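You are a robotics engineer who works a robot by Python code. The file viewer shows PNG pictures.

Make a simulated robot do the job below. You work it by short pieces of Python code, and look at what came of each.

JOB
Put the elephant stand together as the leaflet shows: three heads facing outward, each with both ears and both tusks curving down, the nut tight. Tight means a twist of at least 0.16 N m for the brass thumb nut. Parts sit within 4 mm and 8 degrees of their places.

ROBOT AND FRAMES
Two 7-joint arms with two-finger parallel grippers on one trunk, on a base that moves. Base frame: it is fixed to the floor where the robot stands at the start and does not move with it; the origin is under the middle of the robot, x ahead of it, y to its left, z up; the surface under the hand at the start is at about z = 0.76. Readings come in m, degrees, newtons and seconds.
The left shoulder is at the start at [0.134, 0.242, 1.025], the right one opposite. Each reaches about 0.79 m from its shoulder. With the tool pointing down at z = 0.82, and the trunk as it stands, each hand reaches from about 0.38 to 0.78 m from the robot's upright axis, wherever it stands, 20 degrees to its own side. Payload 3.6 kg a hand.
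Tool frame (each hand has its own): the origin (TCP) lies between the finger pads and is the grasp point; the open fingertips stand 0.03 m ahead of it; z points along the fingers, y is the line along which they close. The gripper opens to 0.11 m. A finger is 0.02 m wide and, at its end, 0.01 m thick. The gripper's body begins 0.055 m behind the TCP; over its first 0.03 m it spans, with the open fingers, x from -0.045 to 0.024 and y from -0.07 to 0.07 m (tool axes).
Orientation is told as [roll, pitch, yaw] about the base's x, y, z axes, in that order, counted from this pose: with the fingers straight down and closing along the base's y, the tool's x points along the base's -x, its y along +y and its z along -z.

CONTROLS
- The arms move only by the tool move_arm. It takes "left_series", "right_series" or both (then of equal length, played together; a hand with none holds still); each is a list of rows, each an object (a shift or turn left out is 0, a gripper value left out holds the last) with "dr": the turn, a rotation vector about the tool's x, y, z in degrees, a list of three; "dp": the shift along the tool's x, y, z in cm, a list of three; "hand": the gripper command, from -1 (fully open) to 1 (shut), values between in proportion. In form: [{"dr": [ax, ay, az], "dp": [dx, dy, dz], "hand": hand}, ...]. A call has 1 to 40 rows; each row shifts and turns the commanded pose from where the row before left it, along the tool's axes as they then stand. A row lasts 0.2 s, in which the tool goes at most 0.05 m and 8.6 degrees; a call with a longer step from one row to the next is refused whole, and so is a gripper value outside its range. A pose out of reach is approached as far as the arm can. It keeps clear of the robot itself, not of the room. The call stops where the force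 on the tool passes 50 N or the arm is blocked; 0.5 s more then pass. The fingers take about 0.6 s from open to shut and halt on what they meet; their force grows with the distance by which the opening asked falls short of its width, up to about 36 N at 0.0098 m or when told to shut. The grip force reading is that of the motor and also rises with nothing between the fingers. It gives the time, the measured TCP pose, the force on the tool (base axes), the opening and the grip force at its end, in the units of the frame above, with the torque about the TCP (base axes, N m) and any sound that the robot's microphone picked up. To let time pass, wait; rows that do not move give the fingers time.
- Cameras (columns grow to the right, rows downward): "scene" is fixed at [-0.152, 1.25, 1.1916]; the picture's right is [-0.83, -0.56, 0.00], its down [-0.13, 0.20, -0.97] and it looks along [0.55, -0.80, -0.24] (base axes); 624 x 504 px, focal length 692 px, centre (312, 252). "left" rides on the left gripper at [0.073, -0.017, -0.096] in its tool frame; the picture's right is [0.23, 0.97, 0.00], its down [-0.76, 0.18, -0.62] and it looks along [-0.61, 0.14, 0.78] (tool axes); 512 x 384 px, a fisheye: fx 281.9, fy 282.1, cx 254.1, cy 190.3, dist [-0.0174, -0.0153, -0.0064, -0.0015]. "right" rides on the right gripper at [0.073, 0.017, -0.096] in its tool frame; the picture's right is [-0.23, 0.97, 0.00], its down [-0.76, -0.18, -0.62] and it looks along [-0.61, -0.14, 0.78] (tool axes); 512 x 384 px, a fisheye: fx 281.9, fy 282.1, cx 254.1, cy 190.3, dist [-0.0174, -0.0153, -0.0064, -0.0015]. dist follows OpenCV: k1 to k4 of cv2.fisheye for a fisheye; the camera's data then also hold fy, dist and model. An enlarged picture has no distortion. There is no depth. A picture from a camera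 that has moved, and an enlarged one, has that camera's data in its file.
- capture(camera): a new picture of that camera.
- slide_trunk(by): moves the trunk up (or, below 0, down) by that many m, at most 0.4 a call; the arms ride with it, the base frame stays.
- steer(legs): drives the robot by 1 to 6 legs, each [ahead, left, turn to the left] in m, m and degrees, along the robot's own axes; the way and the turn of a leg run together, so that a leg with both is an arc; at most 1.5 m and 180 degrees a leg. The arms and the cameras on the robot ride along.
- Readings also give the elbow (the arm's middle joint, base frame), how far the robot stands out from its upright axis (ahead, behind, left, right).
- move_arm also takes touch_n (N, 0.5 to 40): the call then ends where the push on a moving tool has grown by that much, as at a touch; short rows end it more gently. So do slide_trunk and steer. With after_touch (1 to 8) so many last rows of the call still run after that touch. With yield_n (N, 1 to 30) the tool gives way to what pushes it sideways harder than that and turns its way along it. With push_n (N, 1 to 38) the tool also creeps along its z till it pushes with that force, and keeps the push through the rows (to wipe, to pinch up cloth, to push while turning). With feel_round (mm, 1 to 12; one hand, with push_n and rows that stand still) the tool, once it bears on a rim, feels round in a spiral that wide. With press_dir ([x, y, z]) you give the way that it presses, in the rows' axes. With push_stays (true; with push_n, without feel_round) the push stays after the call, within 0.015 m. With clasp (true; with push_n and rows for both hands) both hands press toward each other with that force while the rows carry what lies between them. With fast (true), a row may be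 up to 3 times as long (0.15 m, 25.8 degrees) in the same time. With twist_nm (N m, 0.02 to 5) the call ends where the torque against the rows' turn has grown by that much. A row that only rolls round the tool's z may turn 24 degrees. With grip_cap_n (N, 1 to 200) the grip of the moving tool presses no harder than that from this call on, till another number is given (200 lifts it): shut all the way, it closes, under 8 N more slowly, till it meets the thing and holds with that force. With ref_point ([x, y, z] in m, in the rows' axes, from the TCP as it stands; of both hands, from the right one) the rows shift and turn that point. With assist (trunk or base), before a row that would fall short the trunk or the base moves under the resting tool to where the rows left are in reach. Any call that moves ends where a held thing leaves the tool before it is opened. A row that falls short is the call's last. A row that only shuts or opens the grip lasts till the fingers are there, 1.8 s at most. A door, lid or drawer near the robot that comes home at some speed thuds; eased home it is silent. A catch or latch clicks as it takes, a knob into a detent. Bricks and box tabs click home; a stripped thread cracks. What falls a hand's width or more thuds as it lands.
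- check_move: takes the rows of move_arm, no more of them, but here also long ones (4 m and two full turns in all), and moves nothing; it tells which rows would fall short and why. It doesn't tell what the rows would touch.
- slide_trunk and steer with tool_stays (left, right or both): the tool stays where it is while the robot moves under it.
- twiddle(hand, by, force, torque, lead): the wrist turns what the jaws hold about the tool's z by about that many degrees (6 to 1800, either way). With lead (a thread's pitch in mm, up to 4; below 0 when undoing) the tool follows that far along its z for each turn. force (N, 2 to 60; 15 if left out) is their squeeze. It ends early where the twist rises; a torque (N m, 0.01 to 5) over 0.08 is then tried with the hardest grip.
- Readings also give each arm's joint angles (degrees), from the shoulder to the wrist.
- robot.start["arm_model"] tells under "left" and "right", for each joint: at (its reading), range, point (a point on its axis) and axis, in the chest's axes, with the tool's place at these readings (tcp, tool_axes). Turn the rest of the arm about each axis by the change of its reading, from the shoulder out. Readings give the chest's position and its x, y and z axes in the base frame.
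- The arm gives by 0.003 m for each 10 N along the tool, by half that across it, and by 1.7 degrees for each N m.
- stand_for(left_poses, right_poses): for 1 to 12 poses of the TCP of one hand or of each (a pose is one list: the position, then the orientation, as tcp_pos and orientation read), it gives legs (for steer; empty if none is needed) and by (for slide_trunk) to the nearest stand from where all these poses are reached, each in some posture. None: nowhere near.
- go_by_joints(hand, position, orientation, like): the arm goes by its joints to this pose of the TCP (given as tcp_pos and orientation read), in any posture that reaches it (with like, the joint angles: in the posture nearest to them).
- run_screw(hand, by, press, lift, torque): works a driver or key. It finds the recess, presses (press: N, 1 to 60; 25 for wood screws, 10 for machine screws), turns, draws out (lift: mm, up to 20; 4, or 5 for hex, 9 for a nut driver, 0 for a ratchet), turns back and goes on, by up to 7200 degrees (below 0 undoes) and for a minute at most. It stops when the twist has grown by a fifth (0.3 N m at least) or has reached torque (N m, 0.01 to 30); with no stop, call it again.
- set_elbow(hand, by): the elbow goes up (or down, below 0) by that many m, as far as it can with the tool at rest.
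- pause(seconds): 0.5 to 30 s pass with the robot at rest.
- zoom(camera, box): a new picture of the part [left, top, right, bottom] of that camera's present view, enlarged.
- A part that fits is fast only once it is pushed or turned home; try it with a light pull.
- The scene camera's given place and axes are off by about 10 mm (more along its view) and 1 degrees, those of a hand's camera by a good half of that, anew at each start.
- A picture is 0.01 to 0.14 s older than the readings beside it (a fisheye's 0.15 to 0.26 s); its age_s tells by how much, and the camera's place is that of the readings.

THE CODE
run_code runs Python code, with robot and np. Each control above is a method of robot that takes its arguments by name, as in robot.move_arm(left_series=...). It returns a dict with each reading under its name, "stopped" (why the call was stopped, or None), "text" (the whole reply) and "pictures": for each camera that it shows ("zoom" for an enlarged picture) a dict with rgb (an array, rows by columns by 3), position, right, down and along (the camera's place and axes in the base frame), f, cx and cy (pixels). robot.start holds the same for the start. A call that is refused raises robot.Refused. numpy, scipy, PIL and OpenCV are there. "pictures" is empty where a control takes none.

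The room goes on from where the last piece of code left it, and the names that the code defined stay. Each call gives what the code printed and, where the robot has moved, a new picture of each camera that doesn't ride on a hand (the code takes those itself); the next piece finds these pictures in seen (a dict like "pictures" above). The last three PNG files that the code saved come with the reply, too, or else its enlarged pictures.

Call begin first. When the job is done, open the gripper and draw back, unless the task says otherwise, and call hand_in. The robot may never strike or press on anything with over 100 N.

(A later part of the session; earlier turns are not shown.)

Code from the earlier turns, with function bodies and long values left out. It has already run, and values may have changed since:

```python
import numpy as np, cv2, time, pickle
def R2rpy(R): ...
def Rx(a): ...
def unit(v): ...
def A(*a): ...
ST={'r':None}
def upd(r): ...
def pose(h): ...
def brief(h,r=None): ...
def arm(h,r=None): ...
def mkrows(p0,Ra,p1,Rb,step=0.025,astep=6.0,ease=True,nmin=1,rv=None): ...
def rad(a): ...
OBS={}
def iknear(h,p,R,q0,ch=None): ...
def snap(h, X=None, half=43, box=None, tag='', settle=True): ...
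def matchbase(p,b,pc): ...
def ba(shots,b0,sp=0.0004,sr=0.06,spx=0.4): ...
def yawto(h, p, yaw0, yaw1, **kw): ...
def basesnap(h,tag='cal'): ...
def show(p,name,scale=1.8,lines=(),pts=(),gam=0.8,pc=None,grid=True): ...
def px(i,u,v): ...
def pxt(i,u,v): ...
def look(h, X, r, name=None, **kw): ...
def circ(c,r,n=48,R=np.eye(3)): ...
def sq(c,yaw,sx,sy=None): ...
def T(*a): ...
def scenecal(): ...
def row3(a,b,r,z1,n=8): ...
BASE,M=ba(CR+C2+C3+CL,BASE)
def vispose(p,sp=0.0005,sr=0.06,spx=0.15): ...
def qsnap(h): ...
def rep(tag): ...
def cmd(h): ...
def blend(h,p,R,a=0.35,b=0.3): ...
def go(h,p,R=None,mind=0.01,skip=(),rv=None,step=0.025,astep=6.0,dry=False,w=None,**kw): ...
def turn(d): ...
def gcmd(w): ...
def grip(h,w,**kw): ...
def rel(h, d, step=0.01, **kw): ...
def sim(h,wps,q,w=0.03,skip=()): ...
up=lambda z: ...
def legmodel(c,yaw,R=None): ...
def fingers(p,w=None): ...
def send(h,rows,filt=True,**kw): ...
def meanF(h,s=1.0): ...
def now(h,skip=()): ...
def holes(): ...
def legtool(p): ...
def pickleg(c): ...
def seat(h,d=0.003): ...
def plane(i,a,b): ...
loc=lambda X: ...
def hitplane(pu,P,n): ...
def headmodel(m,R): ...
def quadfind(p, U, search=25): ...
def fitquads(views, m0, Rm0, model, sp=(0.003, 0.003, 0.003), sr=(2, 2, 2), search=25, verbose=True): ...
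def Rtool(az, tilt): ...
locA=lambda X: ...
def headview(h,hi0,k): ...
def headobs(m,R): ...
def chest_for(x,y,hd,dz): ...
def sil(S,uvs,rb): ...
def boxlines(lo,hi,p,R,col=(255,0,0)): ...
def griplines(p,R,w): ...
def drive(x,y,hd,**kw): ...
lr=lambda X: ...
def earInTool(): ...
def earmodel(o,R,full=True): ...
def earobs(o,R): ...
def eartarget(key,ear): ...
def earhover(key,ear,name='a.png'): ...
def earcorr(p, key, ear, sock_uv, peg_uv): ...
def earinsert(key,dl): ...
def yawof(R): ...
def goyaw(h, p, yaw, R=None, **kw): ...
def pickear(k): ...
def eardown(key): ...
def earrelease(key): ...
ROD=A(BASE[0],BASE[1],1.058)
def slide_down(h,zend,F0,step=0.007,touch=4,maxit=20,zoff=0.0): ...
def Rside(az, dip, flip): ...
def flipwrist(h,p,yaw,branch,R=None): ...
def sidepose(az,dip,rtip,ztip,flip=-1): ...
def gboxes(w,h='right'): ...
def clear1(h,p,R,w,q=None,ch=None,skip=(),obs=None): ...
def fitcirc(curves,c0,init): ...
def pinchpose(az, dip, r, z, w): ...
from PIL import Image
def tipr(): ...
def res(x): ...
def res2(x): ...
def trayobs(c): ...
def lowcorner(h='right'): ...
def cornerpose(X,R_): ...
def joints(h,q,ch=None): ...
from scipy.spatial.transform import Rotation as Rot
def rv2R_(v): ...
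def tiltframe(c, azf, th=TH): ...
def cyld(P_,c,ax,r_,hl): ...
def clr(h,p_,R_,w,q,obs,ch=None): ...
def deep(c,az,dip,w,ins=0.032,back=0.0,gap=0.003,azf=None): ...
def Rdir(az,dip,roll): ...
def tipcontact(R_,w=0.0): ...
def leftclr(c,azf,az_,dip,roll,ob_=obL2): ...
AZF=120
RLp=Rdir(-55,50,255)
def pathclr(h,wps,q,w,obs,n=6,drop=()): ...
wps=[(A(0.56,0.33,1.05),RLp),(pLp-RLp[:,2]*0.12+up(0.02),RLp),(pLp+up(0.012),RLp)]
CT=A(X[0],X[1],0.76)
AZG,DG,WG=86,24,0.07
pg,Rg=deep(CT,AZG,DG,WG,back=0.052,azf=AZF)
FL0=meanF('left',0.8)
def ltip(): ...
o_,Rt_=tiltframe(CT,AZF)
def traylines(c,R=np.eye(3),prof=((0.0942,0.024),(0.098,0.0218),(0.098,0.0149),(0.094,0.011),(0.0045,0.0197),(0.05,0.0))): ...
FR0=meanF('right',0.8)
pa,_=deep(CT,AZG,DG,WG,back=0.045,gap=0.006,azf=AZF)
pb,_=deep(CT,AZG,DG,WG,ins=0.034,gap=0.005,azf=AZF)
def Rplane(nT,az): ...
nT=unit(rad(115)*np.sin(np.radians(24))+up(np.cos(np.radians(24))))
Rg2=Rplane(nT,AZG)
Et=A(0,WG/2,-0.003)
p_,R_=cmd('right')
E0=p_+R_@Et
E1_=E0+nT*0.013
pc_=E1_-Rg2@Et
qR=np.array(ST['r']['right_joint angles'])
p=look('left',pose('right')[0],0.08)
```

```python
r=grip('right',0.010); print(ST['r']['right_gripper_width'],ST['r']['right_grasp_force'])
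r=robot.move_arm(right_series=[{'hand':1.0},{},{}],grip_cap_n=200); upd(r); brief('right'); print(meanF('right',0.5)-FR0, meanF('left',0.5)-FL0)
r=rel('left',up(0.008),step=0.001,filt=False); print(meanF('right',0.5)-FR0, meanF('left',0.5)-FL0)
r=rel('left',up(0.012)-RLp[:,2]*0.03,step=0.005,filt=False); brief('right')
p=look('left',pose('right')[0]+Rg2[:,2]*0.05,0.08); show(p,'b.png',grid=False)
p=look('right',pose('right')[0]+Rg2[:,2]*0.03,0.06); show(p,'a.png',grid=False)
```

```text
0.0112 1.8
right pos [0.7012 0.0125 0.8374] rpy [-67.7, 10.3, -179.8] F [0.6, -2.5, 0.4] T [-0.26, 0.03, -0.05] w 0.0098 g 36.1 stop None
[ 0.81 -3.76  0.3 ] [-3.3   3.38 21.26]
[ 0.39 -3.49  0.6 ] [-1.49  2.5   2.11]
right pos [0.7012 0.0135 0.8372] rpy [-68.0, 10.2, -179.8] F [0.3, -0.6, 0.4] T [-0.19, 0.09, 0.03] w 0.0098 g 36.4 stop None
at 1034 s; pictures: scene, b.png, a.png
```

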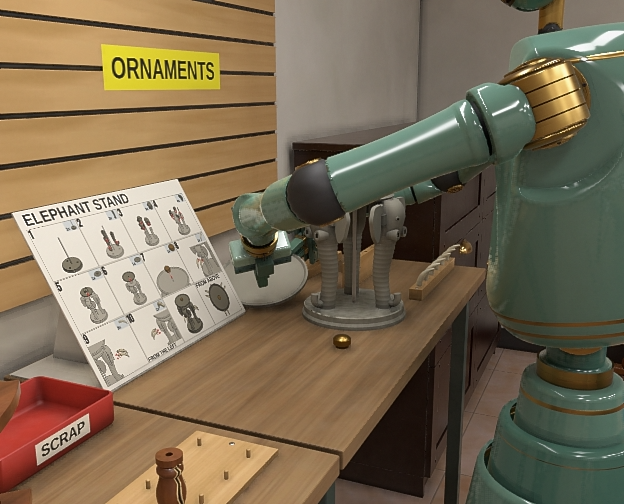

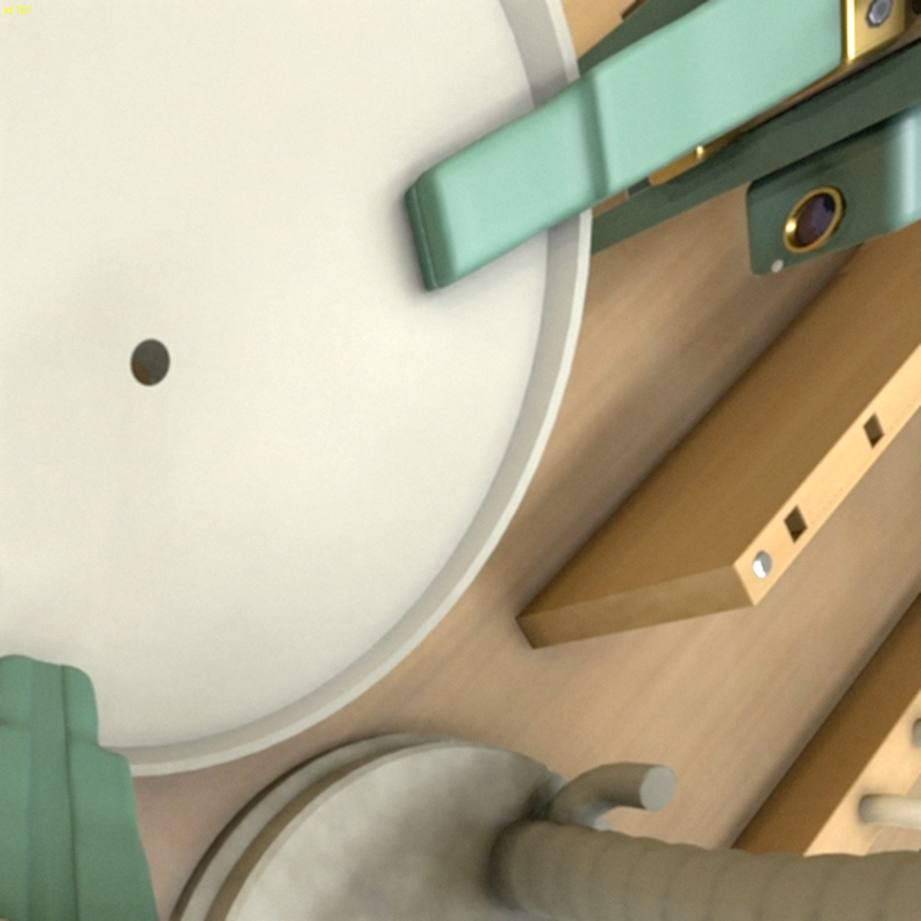

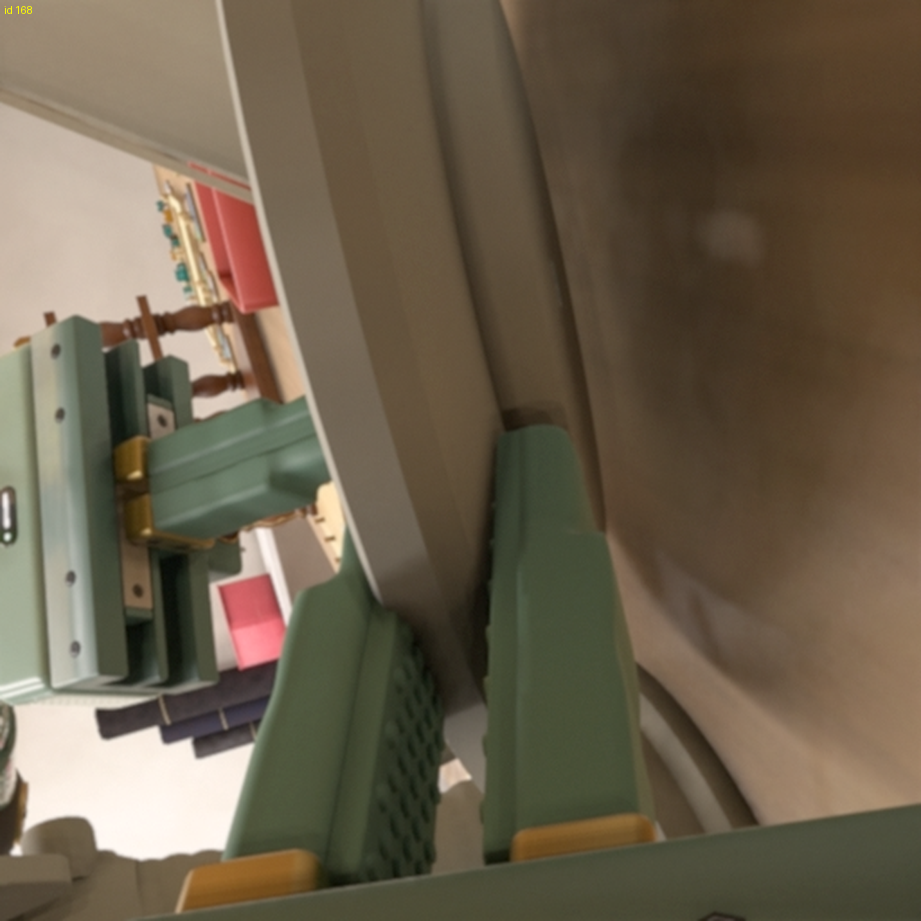

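```python
r=go('left',*wps[1],step=0.012,skip=('tray','wrist2'))
r=rel('right',up(0.02),step=0.002,filt=False); brief('right'); print(meanF('right',1)-FR0)
pr,Rr=pose('right'); Xh=pr+Rr@A(0,-0.005,0.095)
p=look('left',Xh,0.03); show(p,'a.png',grid=False)
r=robot.pause(seconds=15); upd(r); brief('right')
p=look('left',Xh,0.03); show(p,'b.png',grid=False)
```

```text
right pos [0.7012 0.0135 0.8586] rpy [-68.2, 10.4, -179.8] F [-0.6, 0.5, -5.6] T [-0.4, 0.05, -0.01] w 0.0098 g 35.9 stop None
[ 0.2  -0.02 -4.8 ]
right pos [0.7014 0.0131 0.8583] rpy [-68.2, 10.4, -179.9] F [-0.3, 0.3, -4.7] T [-0.42, 0.06, -0.01] w 0.0098 g 36.4 stop None
at 1057 s; pictures: scene, a.png, b.png
```

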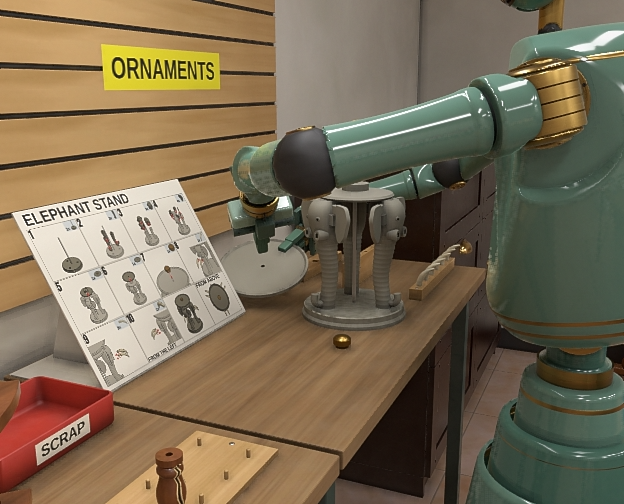

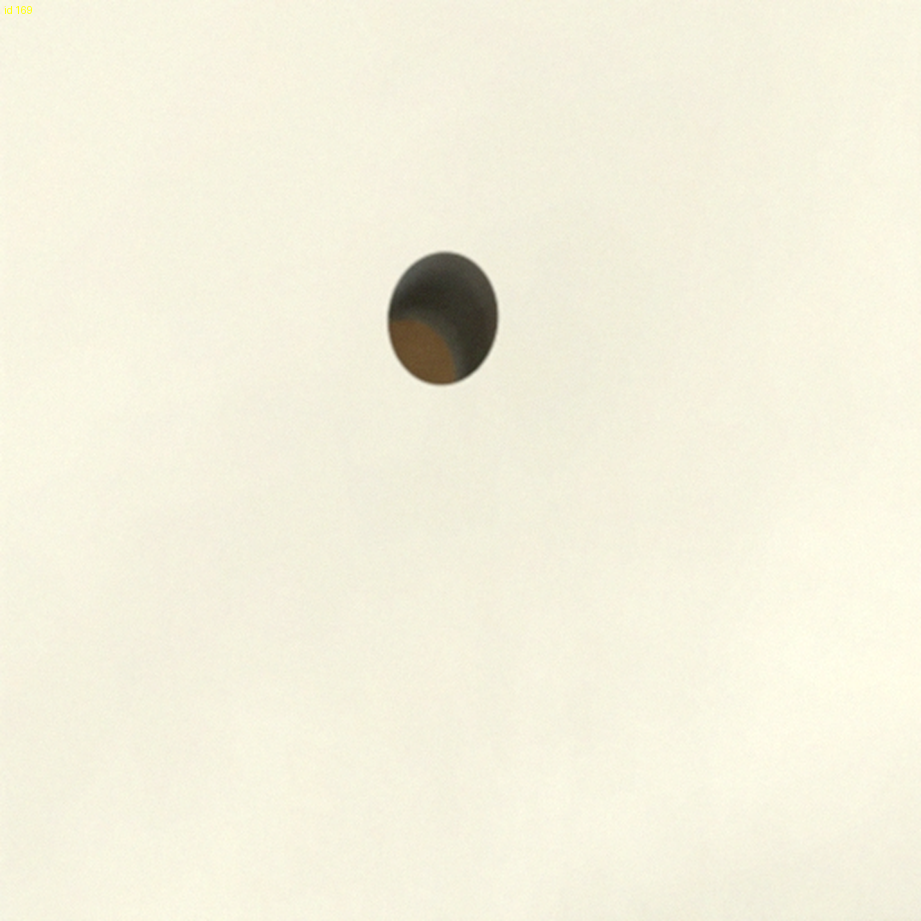

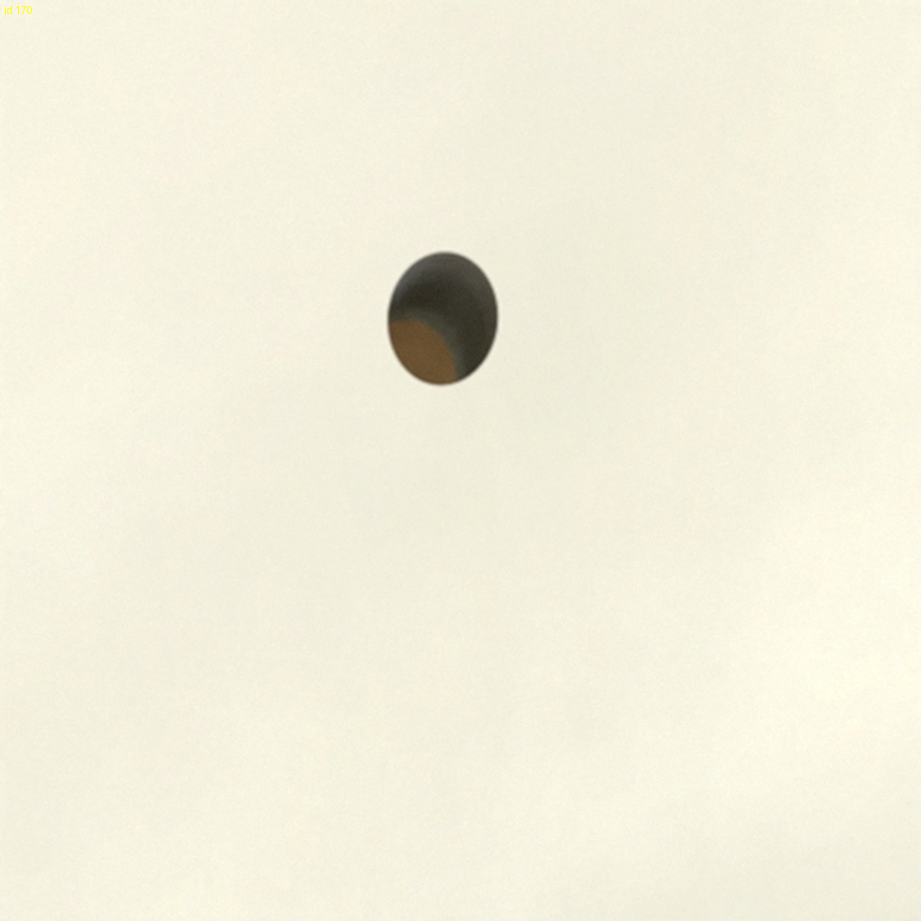

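```python
pr,Rr=pose('right')
Xh=hitplane(px(170,443,318),pr+Rr@A(0,-0.0049,0),Rr[:,1]); Ht=Rr.T@(Xh-pr); print('hole in tool',Ht)
r=go('left',*wps[0],step=0.015,skip=('tray',))
OBS.pop('tray',None)
def trayclr(p_,R_,obs):
    c=p_+R_@A(Ht[0],0.0,Ht[2]); out=[]
    for k,P_ in obs.items():
        d=min(cyld(P_,c-R_[:,1]*0.002,R_[:,1],0.099,0.007).min(),cyld(P_,c+R_[:,1]*0.01,R_[:,1],0.052,0.005).min()); out.append((round(float(d),4),k))
    return min(out)
def traypose(c,az,Rfix=np.eye(3)):
    # c: hole centre on the floor
    R_=Rside(az,0,-1)@Rfix; return c-R_@Ht,R_
def traypath(wps,n=6):
    p_,R_=pose('right'); q=np.array(ST['r']['right_joint angles'])
    obs={k:v for k,v in OBS.items() if k not in ('cabinet','nut')}
    for p2,R2 in wps:
        rv=Rot.from_matrix(R2@R_.T).as_rotvec(); m=(9,); mt=(9,)
        for t in np.linspace(0,1,n+1)[1:]:
            pp=p_+(p2-p_)*t; RR_=rv2R_(rv*t)@R_; q2,_=iknear('right',pp,RR_,q)
            if q2 is None: m=(-1,'ik',t); break
            q=q2; m=min(m,clr('right',pp,RR_,0.01,q,obs)[0]); mt=min(mt,trayclr(pp,RR_,obs))
        print(p2.round(3),m,mt,q.round(0)); p_,R_=p2,R2
W=[(pr+A(0.025,-0.02,0.04),Rr),traypose(A(0.735,0.07,0.93),90),traypose(A(0.735,0.07,1.10),90),traypose(A(0.62,0.08,1.10),95),traypose(A(BASE[0],BASE[1],1.10),100),traypose(A(BASE[0],BASE[1],1.043),100)]
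traypath(W)
```

```text
hole in tool [ 0.006  -0.0049  0.0907]
[ 0.726 -0.007  0.898] (0.0495, 'legs', 'body') (0.0005, 'leaflet') [ 64.  35. -62.  51. -64.  71. -32.]
[ 0.729 -0.021  0.925] (0.0763, 'ears', 'wrist') (0.0198, 'leaflet') [ 65.  25. -54.  25. -59. 100. -50.]
[ 0.729 -0.021  1.095] (0.0965, 'ears', 'wrist') (0.0364, 'E11') [ 70.  41. -50.  60. -54.  80. -16.]
[ 0.622 -0.011  1.095] (0.0957, 'H1', 'f+') (0.0389, 'rod') [ 58.  54. -48.  92. -45.  65.  -8.]
[ 0.502 -0.     1.095] (0.059, 'rod', 'f+') (0.0201, 'rod') [ 46.  65. -44. 119. -38.  52.  -5.]
[ 0.502 -0.     1.038] (0.0166, 'capS', 'f+') (-0.0061, 'rod') [ 40.  63. -46. 115. -40.  54. -15.]
at 1060 s; pictures: scene
```

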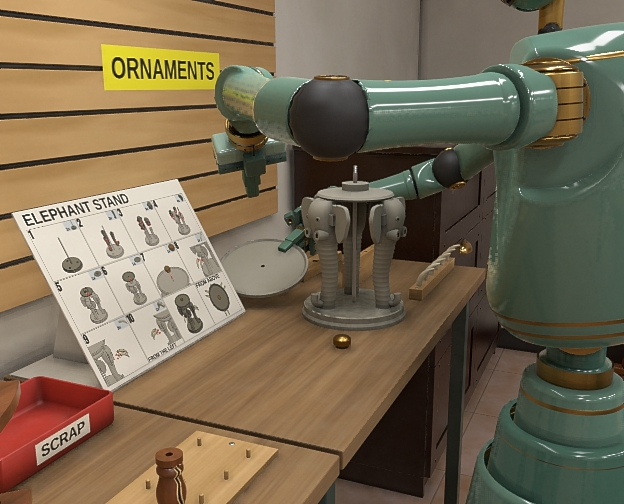

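```python
def tgo(p_,R_,step=0.012,astep=2.5,**kw):
    p0_,Ra=cmd('right'); rows=mkrows(p0_,Ra,p_,R_,step=step,astep=astep)
    r=go('right',p_,R_,step=step,astep=astep,mind=0.005,**kw); brief('right'); return r
Rm=Rside(86,10,-1)
W=[(pr+A(0.018,-0.025,0.03),Rr),(A(0.73,0.06,0.93)-Rm@Ht,Rm),traypose(A(0.73,0.06,1.10),90)]
traypath(W)
for w_ in W: tgo(*w_)
```

```text
[ 0.719 -0.012  0.888] (0.048, 'legs', 'body') (0.0007, 'leaflet') [ 62.  36. -61.  53. -63.  70. -33.]
[ 0.718 -0.029  0.941] (0.0778, 'legs', 'body') (0.0259, 'leaflet') [ 62.  40. -59.  56. -52.  74. -28.]
[ 0.724 -0.031  1.095] (0.1081, 'wall', 'cam') (0.0321, 'E11') [ 76.  46. -64.  62. -40.  77. -21.]
right pos [ 0.7188 -0.011   0.8897] rpy [-68.2, 10.4, -179.9] F [1.0, 0.3, -4.9] T [-0.42, 0.05, 0.0] w 0.0098 g 36.2 stop None
right pos [ 0.7175 -0.0316  0.9412] rpy [-80.0, 0.0, 176.2] F [-1.0, 0.5, -4.5] T [-0.46, 0.1, -0.02] w 0.0098 g 35.6 stop None
right pos [ 0.7244 -0.0308  1.0947] rpy [-90.0, -0.1, -180.0] F [0.1, -0.1, -5.8] T [-0.49, 0.04, 0.0] w 0.0098 g 36.3 stop None
at 1068 s; pictures: scene
```

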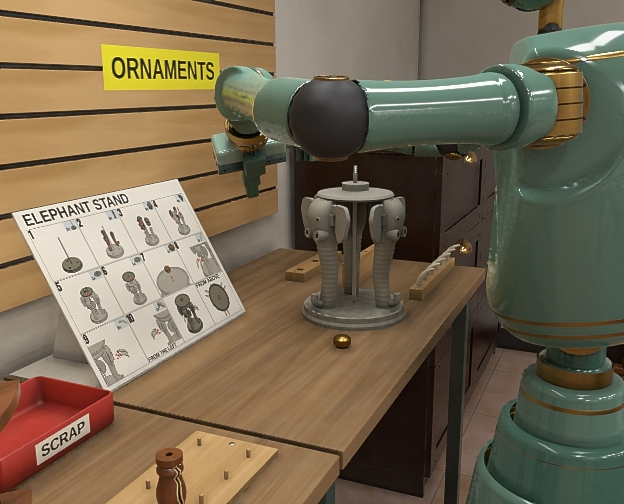

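```python
def downview(campos,azx,tilt=18,h='left'):
    u=rad(azx); t=np.radians(tilt); z=-up(np.cos(t))+u*np.sin(t); x=u*np.cos(t)+up(np.sin(t)); R_=np.stack([x,np.cross(z,x),z],1)
    co=A(0.068,-0.017,-0.094) if h=='left' else A(0.080,0.026,-0.100)
    return campos-R_@co,R_
pv,Rv=downview(A(BASE[0],BASE[1],1.30),-50); print(pv,R2rpy(Rv))
qL=np.array(ST['r']['left_joint angles']); obA={k:v for k,v in OBS.items() if k not in ('cabinet','legs','ears','tusks')}
pathclr('left',[(A(0.50,0.28,1.19),Rv),(pv,Rv)],qL,0.0,obA)
r=go('left',A(0.50,0.28,1.19),Rv); r=go('left',pv,Rv); brief('left'); arm('left')
p=look('left',A(BASE[0],BASE[1],1.058),0.02); show(p,'a.png',lines=[circ(A(BASE[0],BASE[1],1.058),0.004),circ(A(BASE[0],BASE[1],1.023),0.026)])
tgo(*traypose(A(0.62,0.075,1.10),95))
tgo(*traypose(A(BASE[0],BASE[1],1.095),100))
p=look('left',A(BASE[0],BASE[1],1.09),0.02); show(p,'b.png',lines=[circ(A(BASE[0],BASE[1],1.058),0.004),circ(A(BASE[0],BASE[1],1.095),0.0045)])
print(ROD)
```

```text
[0.4563 0.1062 1.1896] [  0.  18. 130.]
[0.5  0.28 1.19] (0.1286, 'H2', 'f+', np.float64(0.17)) [ 123.   41.  -86.  104. -101.  105.  -28.]
[0.456 0.106 1.19 ] (0.1021, 'rod', 'f-', np.float64(1.0)) [ 120.   16.  -77.  105. -108.  105.   -1.]
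left pos [0.456  0.1048 1.1867] rpy [0.2, 18.2, 130.1] F [-0.2, 0.6, 0.1] T [0.0, 0.05, 0.0] w 0.0 g 28.0 stop None
left q [125.4, 16.7, -82.6, 105.8, -100.0, 97.4, 1.5] elbow [0.3452, 0.4259, 1.3212] chest [0.1224, 0.0713, 1.1831]
right pos [ 0.6231 -0.0151  1.0954] rpy [-89.9, 0.1, -174.9] F [0.6, 0.5, -4.3] T [-0.46, -0.01, 0.03] w 0.0098 g 36.3 stop None
right pos [0.501  0.0003 1.0892] rpy [-90.1, -0.2, -170.0] F [-0.1, 0.2, -3.7] T [-0.45, -0.07, -0.02] w 0.0098 g 36.0 stop None
[0.4922 0.0898 1.058 ]
at 1079 s; pictures: scene, a.png, b.png
```

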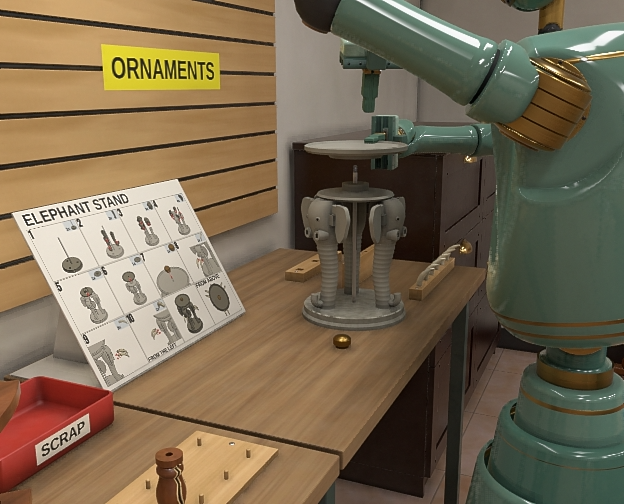

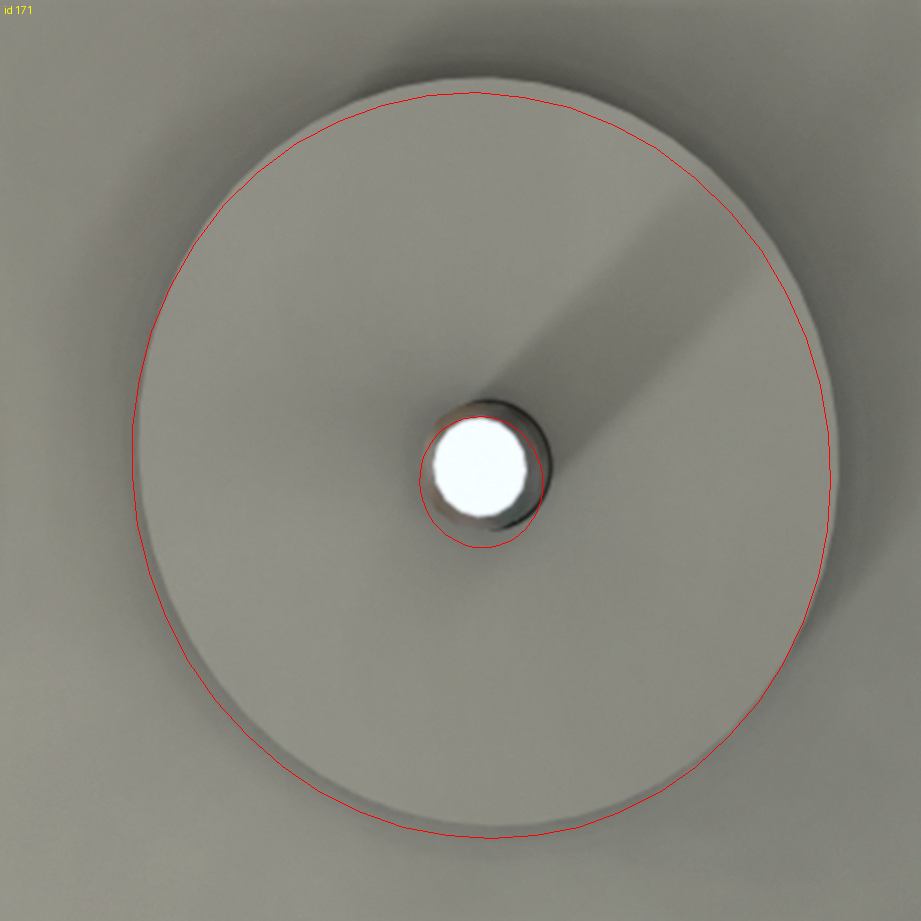

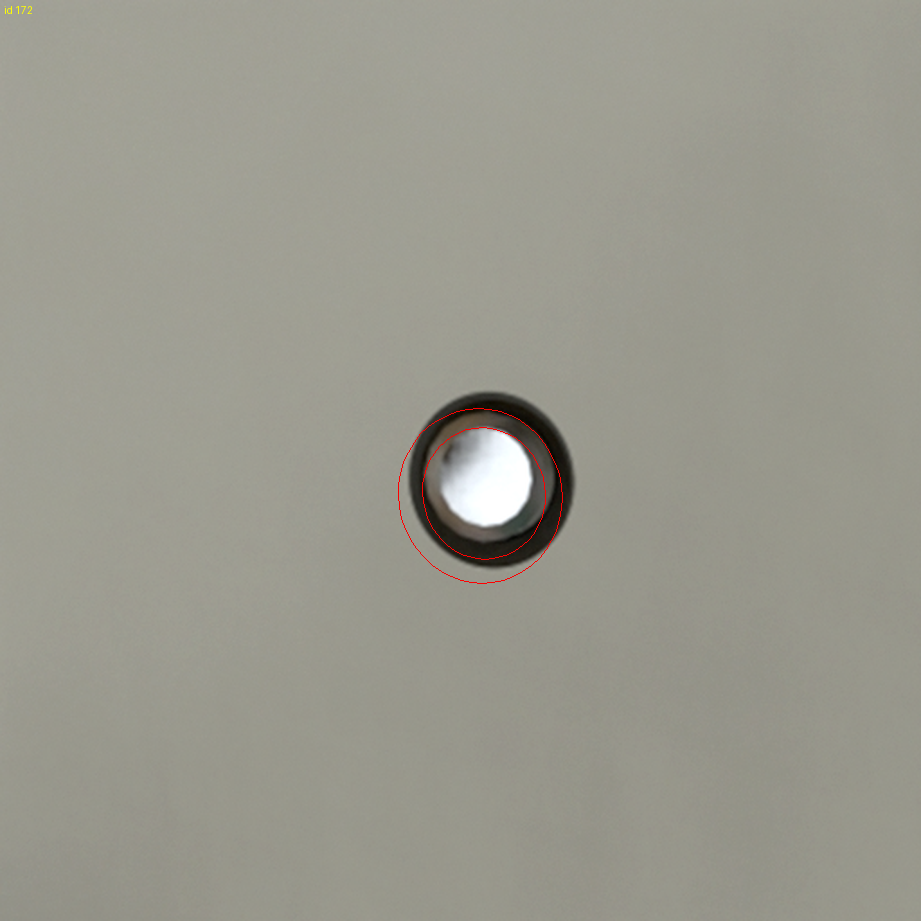

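```python
pr,Rr=pose('right'); c=pr+Rr@Ht-up(0.0197)
pz=snap('scene',box=[296,115,420,215]); show(pz,'a.png',scale=1.8,lines=traylines(c,np.eye(3),((0.098,0.0218),(0.098,0.0149),(0.05,0.0))))
p=look('right',c+up(0.005),0.07); show(p,'b.png',lines=traylines(c,np.eye(3),((0.098,0.0149),(0.05,0.0))))
```

```text
at 1080 s; pictures: scene, a.png, b.png
```

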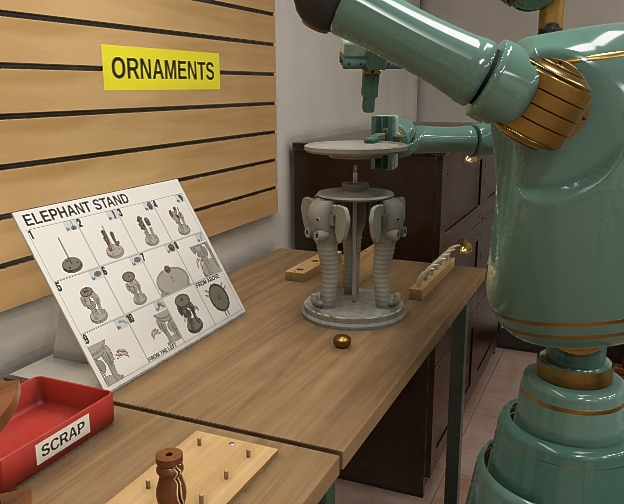

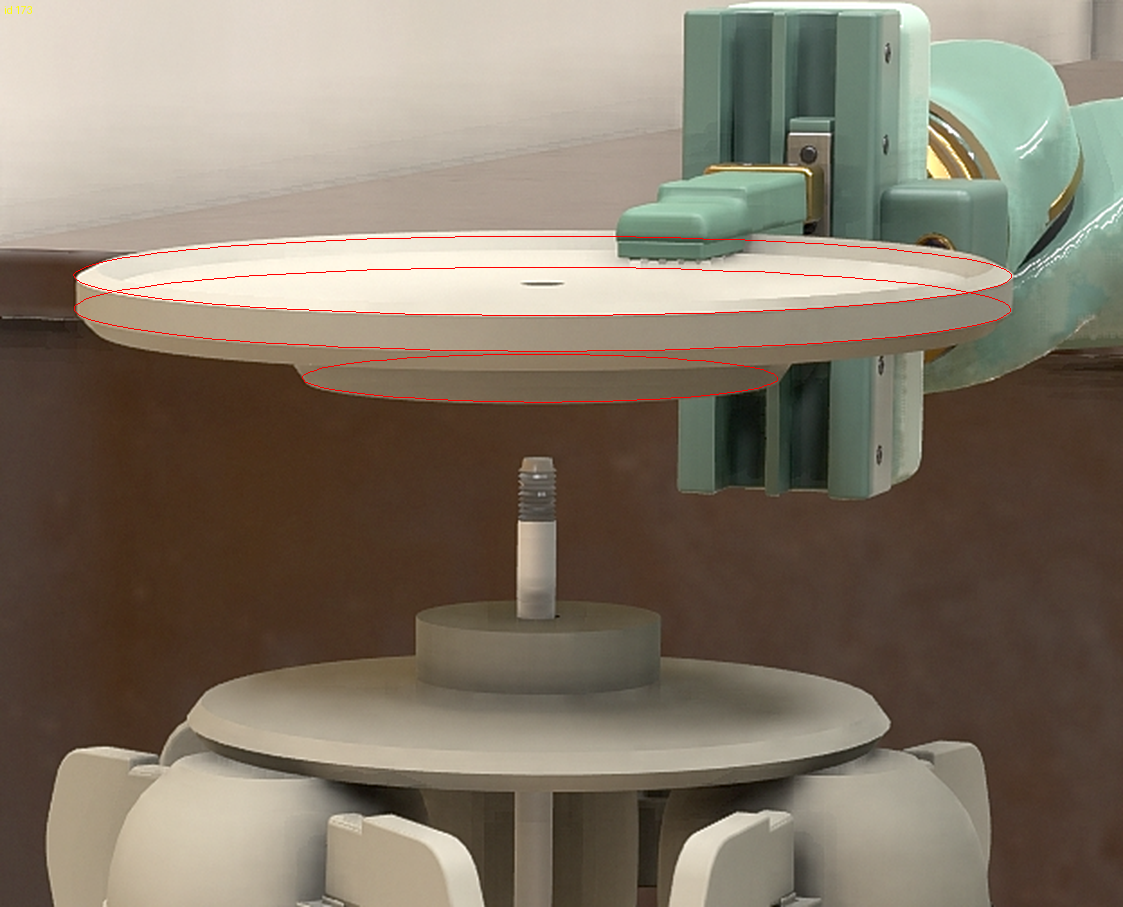

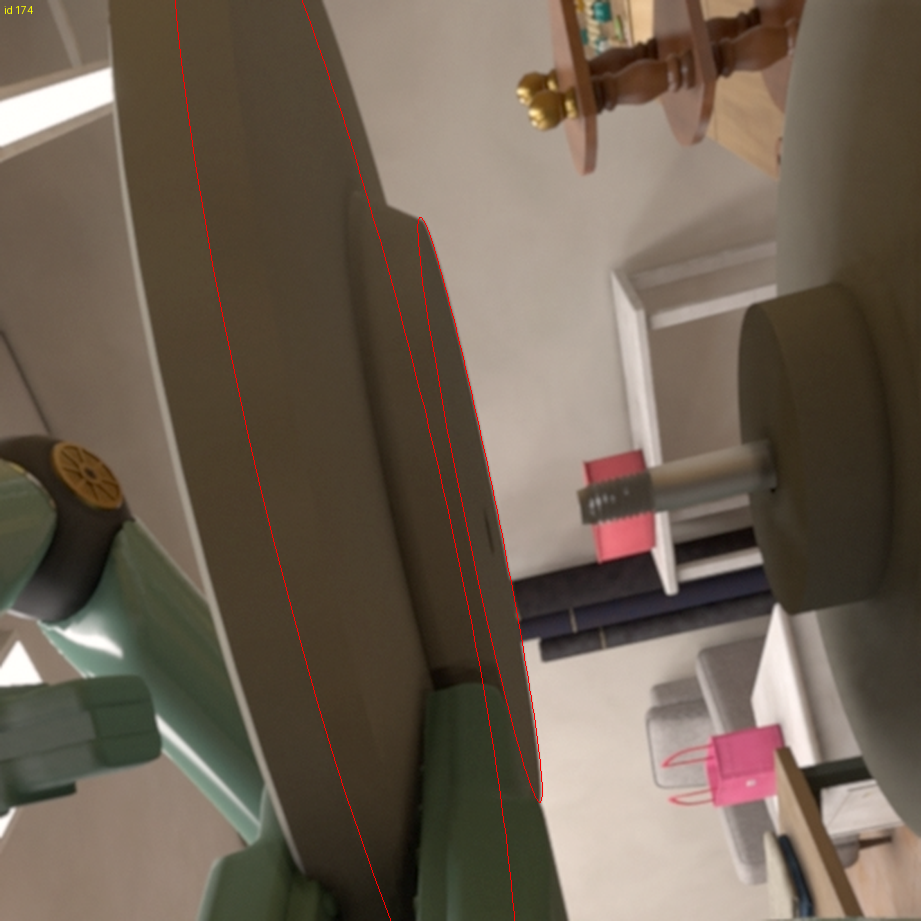

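```python
r=rel('right',up(-0.0135),step=0.003,touch_n=4); brief('right')
FR1=meanF('right',1); print(FR1)
p=look('left',A(BASE[0],BASE[1],1.08),0.02); show(p,'b.png',lines=[circ(A(BASE[0],BASE[1],1.058),0.004)])
pr,Rr=pose('right'); print(pr+Rr@Ht)
```

```text
right pos [ 0.5028 -0.0013  1.0752] rpy [-90.1, -0.2, -170.0] F [0.2, -0.2, -4.8] T [-0.44, -0.03, 0.03] w 0.0098 g 36.1 stop None
[ 0.15  0.01 -4.95]
[0.4929 0.0889 1.0803]
at 1083 s; pictures: scene, b.png
```

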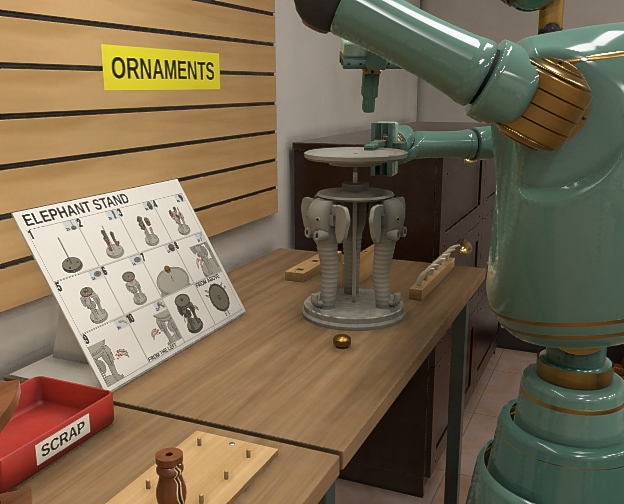

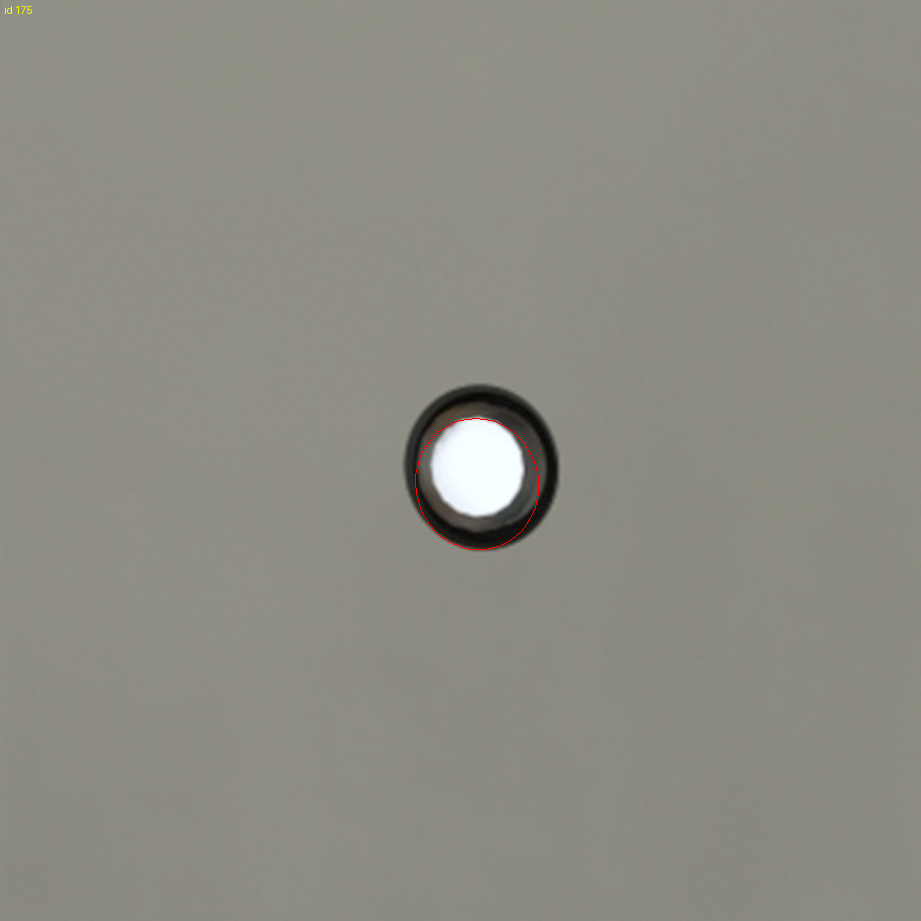

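```python
ok=slide_down('right',1.0427-0.0049,FR1,step=0.006,touch=3.5,zoff=-0.0049+0.0197); print(ok); brief('right')
pz=snap('scene',box=[296,125,420,225]); show(pz,'a.png',scale=1.8)
```

```text
z 1.0605 F [-0.16  0.11  0.26]
z 1.0549 F [-0.03  0.29 -0.04]
z 1.0491 F [-0.41 -0.15 -0.27]
touch: stopped in row 7 (right hand
z 1.0448 F [-0.07 -0.2   3.51]
blocked
False
right pos [ 0.5018 -0.0015  1.0596] rpy [-90.5, -0.1, -170.1] F [-0.6, -0.9, -1.8] T [-0.16, -0.04, -0.03] w 0.0098 g 36.3 stop None
at 1091 s; pictures: scene, a.png
```

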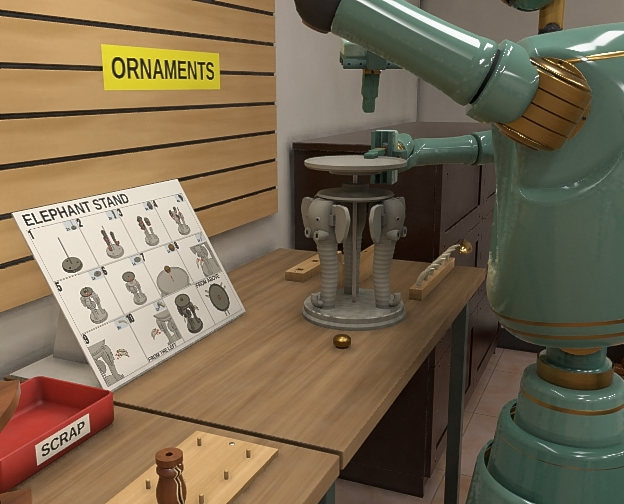

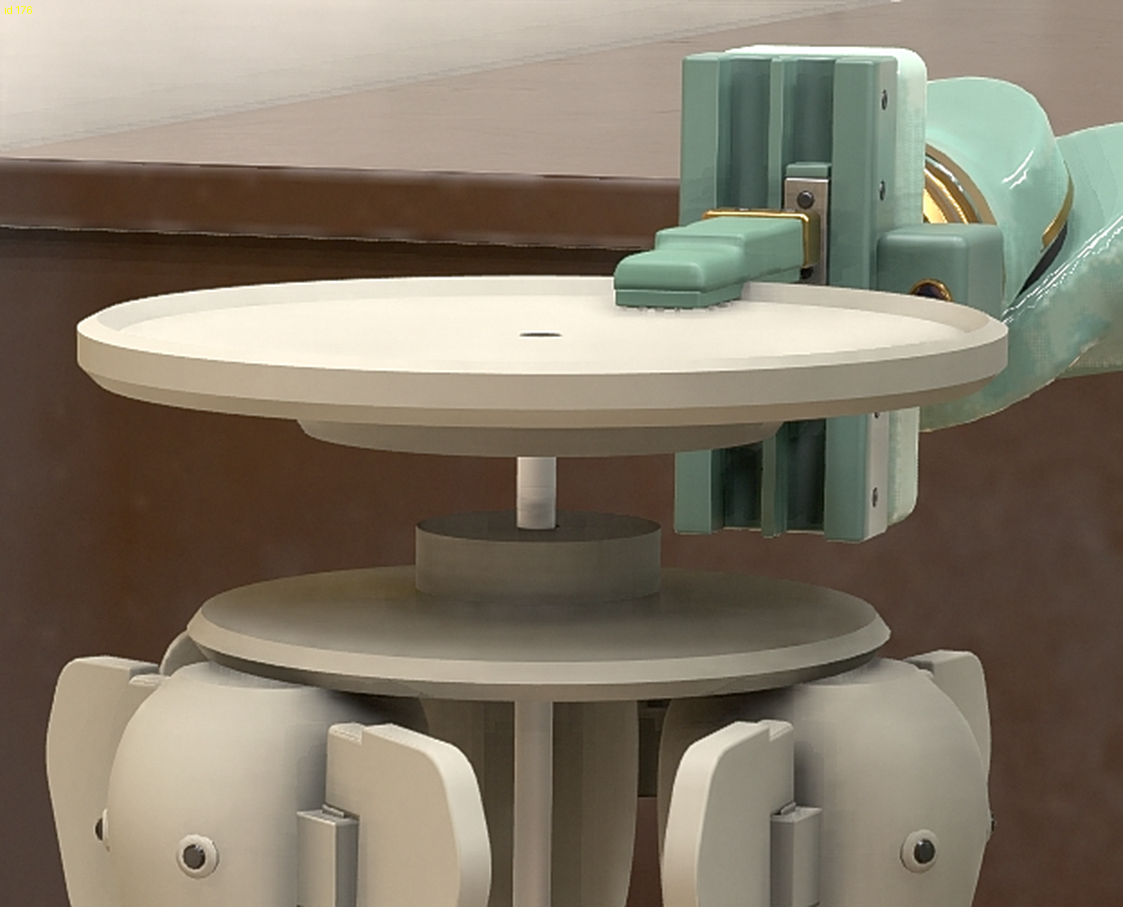

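```python
p=look('left',A(BASE[0],BASE[1],1.06),0.02); show(p,'b.png',lines=[circ(A(BASE[0],BASE[1],1.058),0.004),np.array([A(BASE[0],BASE[1],1.058),A(BASE[0]+0.01,BASE[1],1.058)]),np.array([A(BASE[0],BASE[1],1.058),A(BASE[0],BASE[1]+0.005,1.058)])])
im=p['rgb'].astype(float); Image.fromarray((np.clip(im/140,0,1)**0.6*255).astype(np.uint8)).crop((196,196,336,336)).resize((840,840),Image.BICUBIC).save('a.png')
print(meanF('right',1)-FR1)
```

```text
[-0.07 -1.12  3.23]
at 1092 s; pictures: scene, b.png, a.png
```

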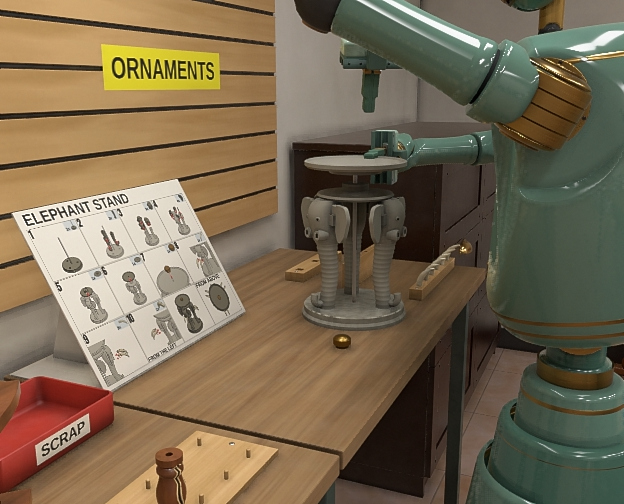

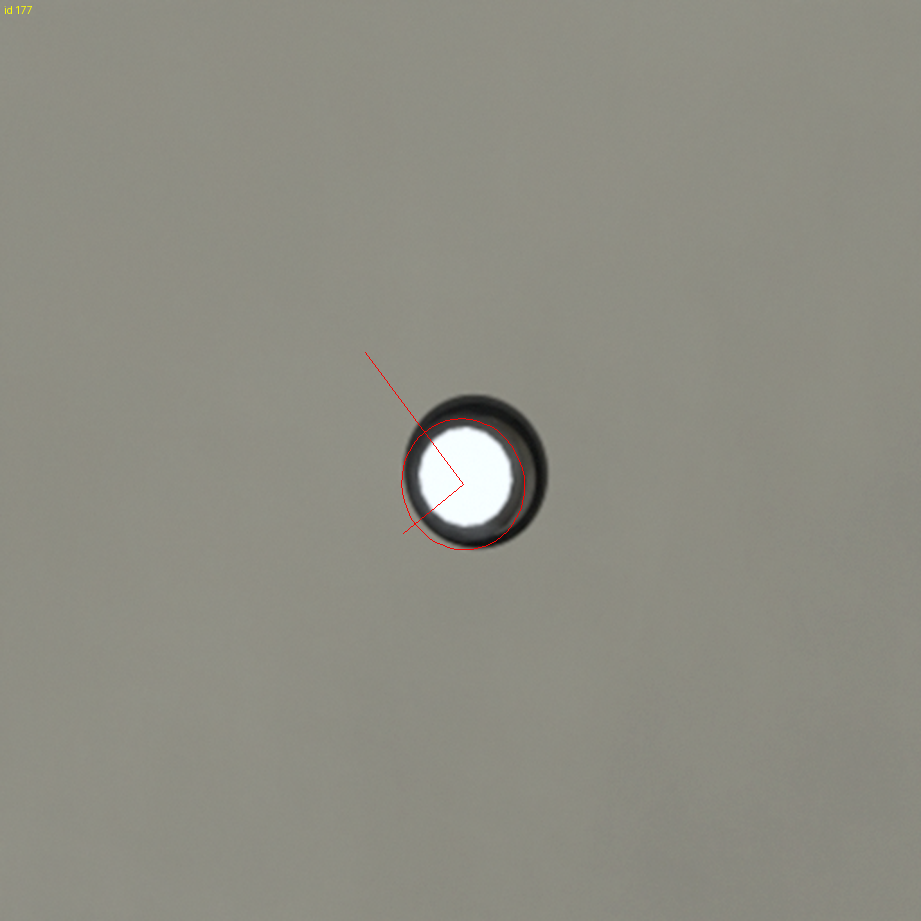

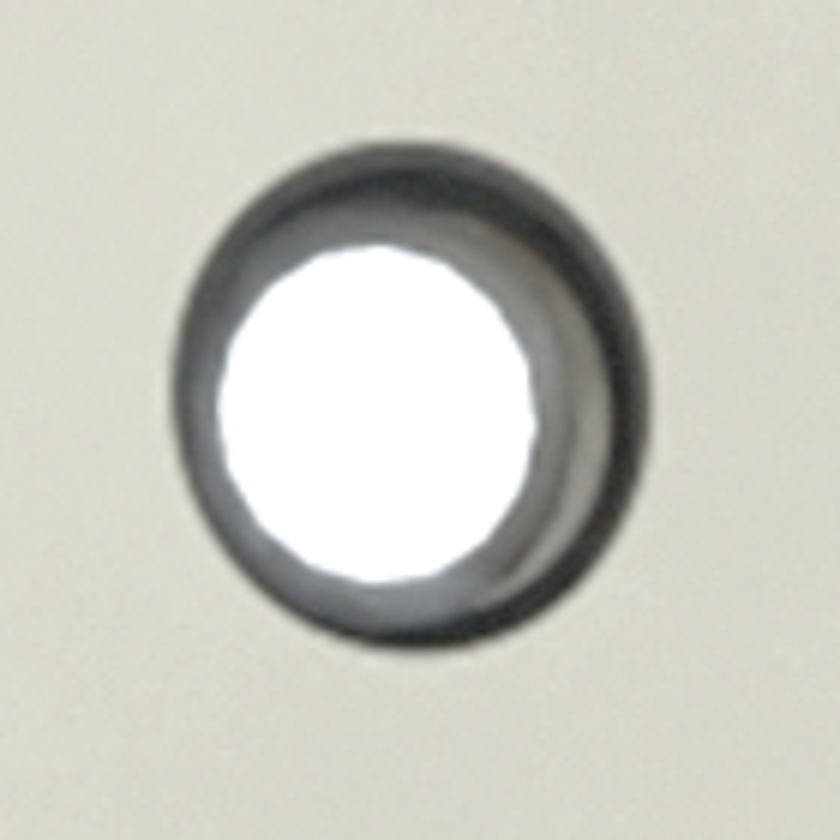

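```python
rel('right',up(0.0025),step=0.001,filt=False)
rel('right',A(0.0001,0.0007,0),step=0.001,filt=False)
print(meanF('right',0.6)-FR1)
p=look('left',A(BASE[0],BASE[1],1.06),0.02); show(p,'b.png',grid=False)
ok=slide_down('right',1.0427-0.0049,FR1,step=0.006,touch=3.5,zoff=-0.0049+0.0197); print(ok); brief('right')
p=look('left',A(BASE[0],BASE[1],1.06),0.02); show(p,'c.png',grid=False)
pz=snap('scene',box=[296,125,420,225]); show(pz,'a.png',scale=1.8)
```

```text
[-0.31  0.08 -0.38]
z 1.0446 F [-0.16 -0.12  0.23]
z 1.0412 F [-0.27 -0.05 -0.35]
z 1.0351 F [-0.42 -0.22  0.26]
z 1.0294 F [-0.2  -0.16  0.24]
touch: stopped in row 7 (right hand
z 1.0241 F [ 0.29 -0.71  3.83]
True
right pos [ 0.5028 -0.0006  1.0389] rpy [-90.4, -0.1, -169.9] F [-0.6, -0.3, -1.6] T [-0.19, -0.05, -0.02] w 0.0098 g 36.0 stop None
at 1106 s; pictures: scene, b.png, c.png, a.png
```

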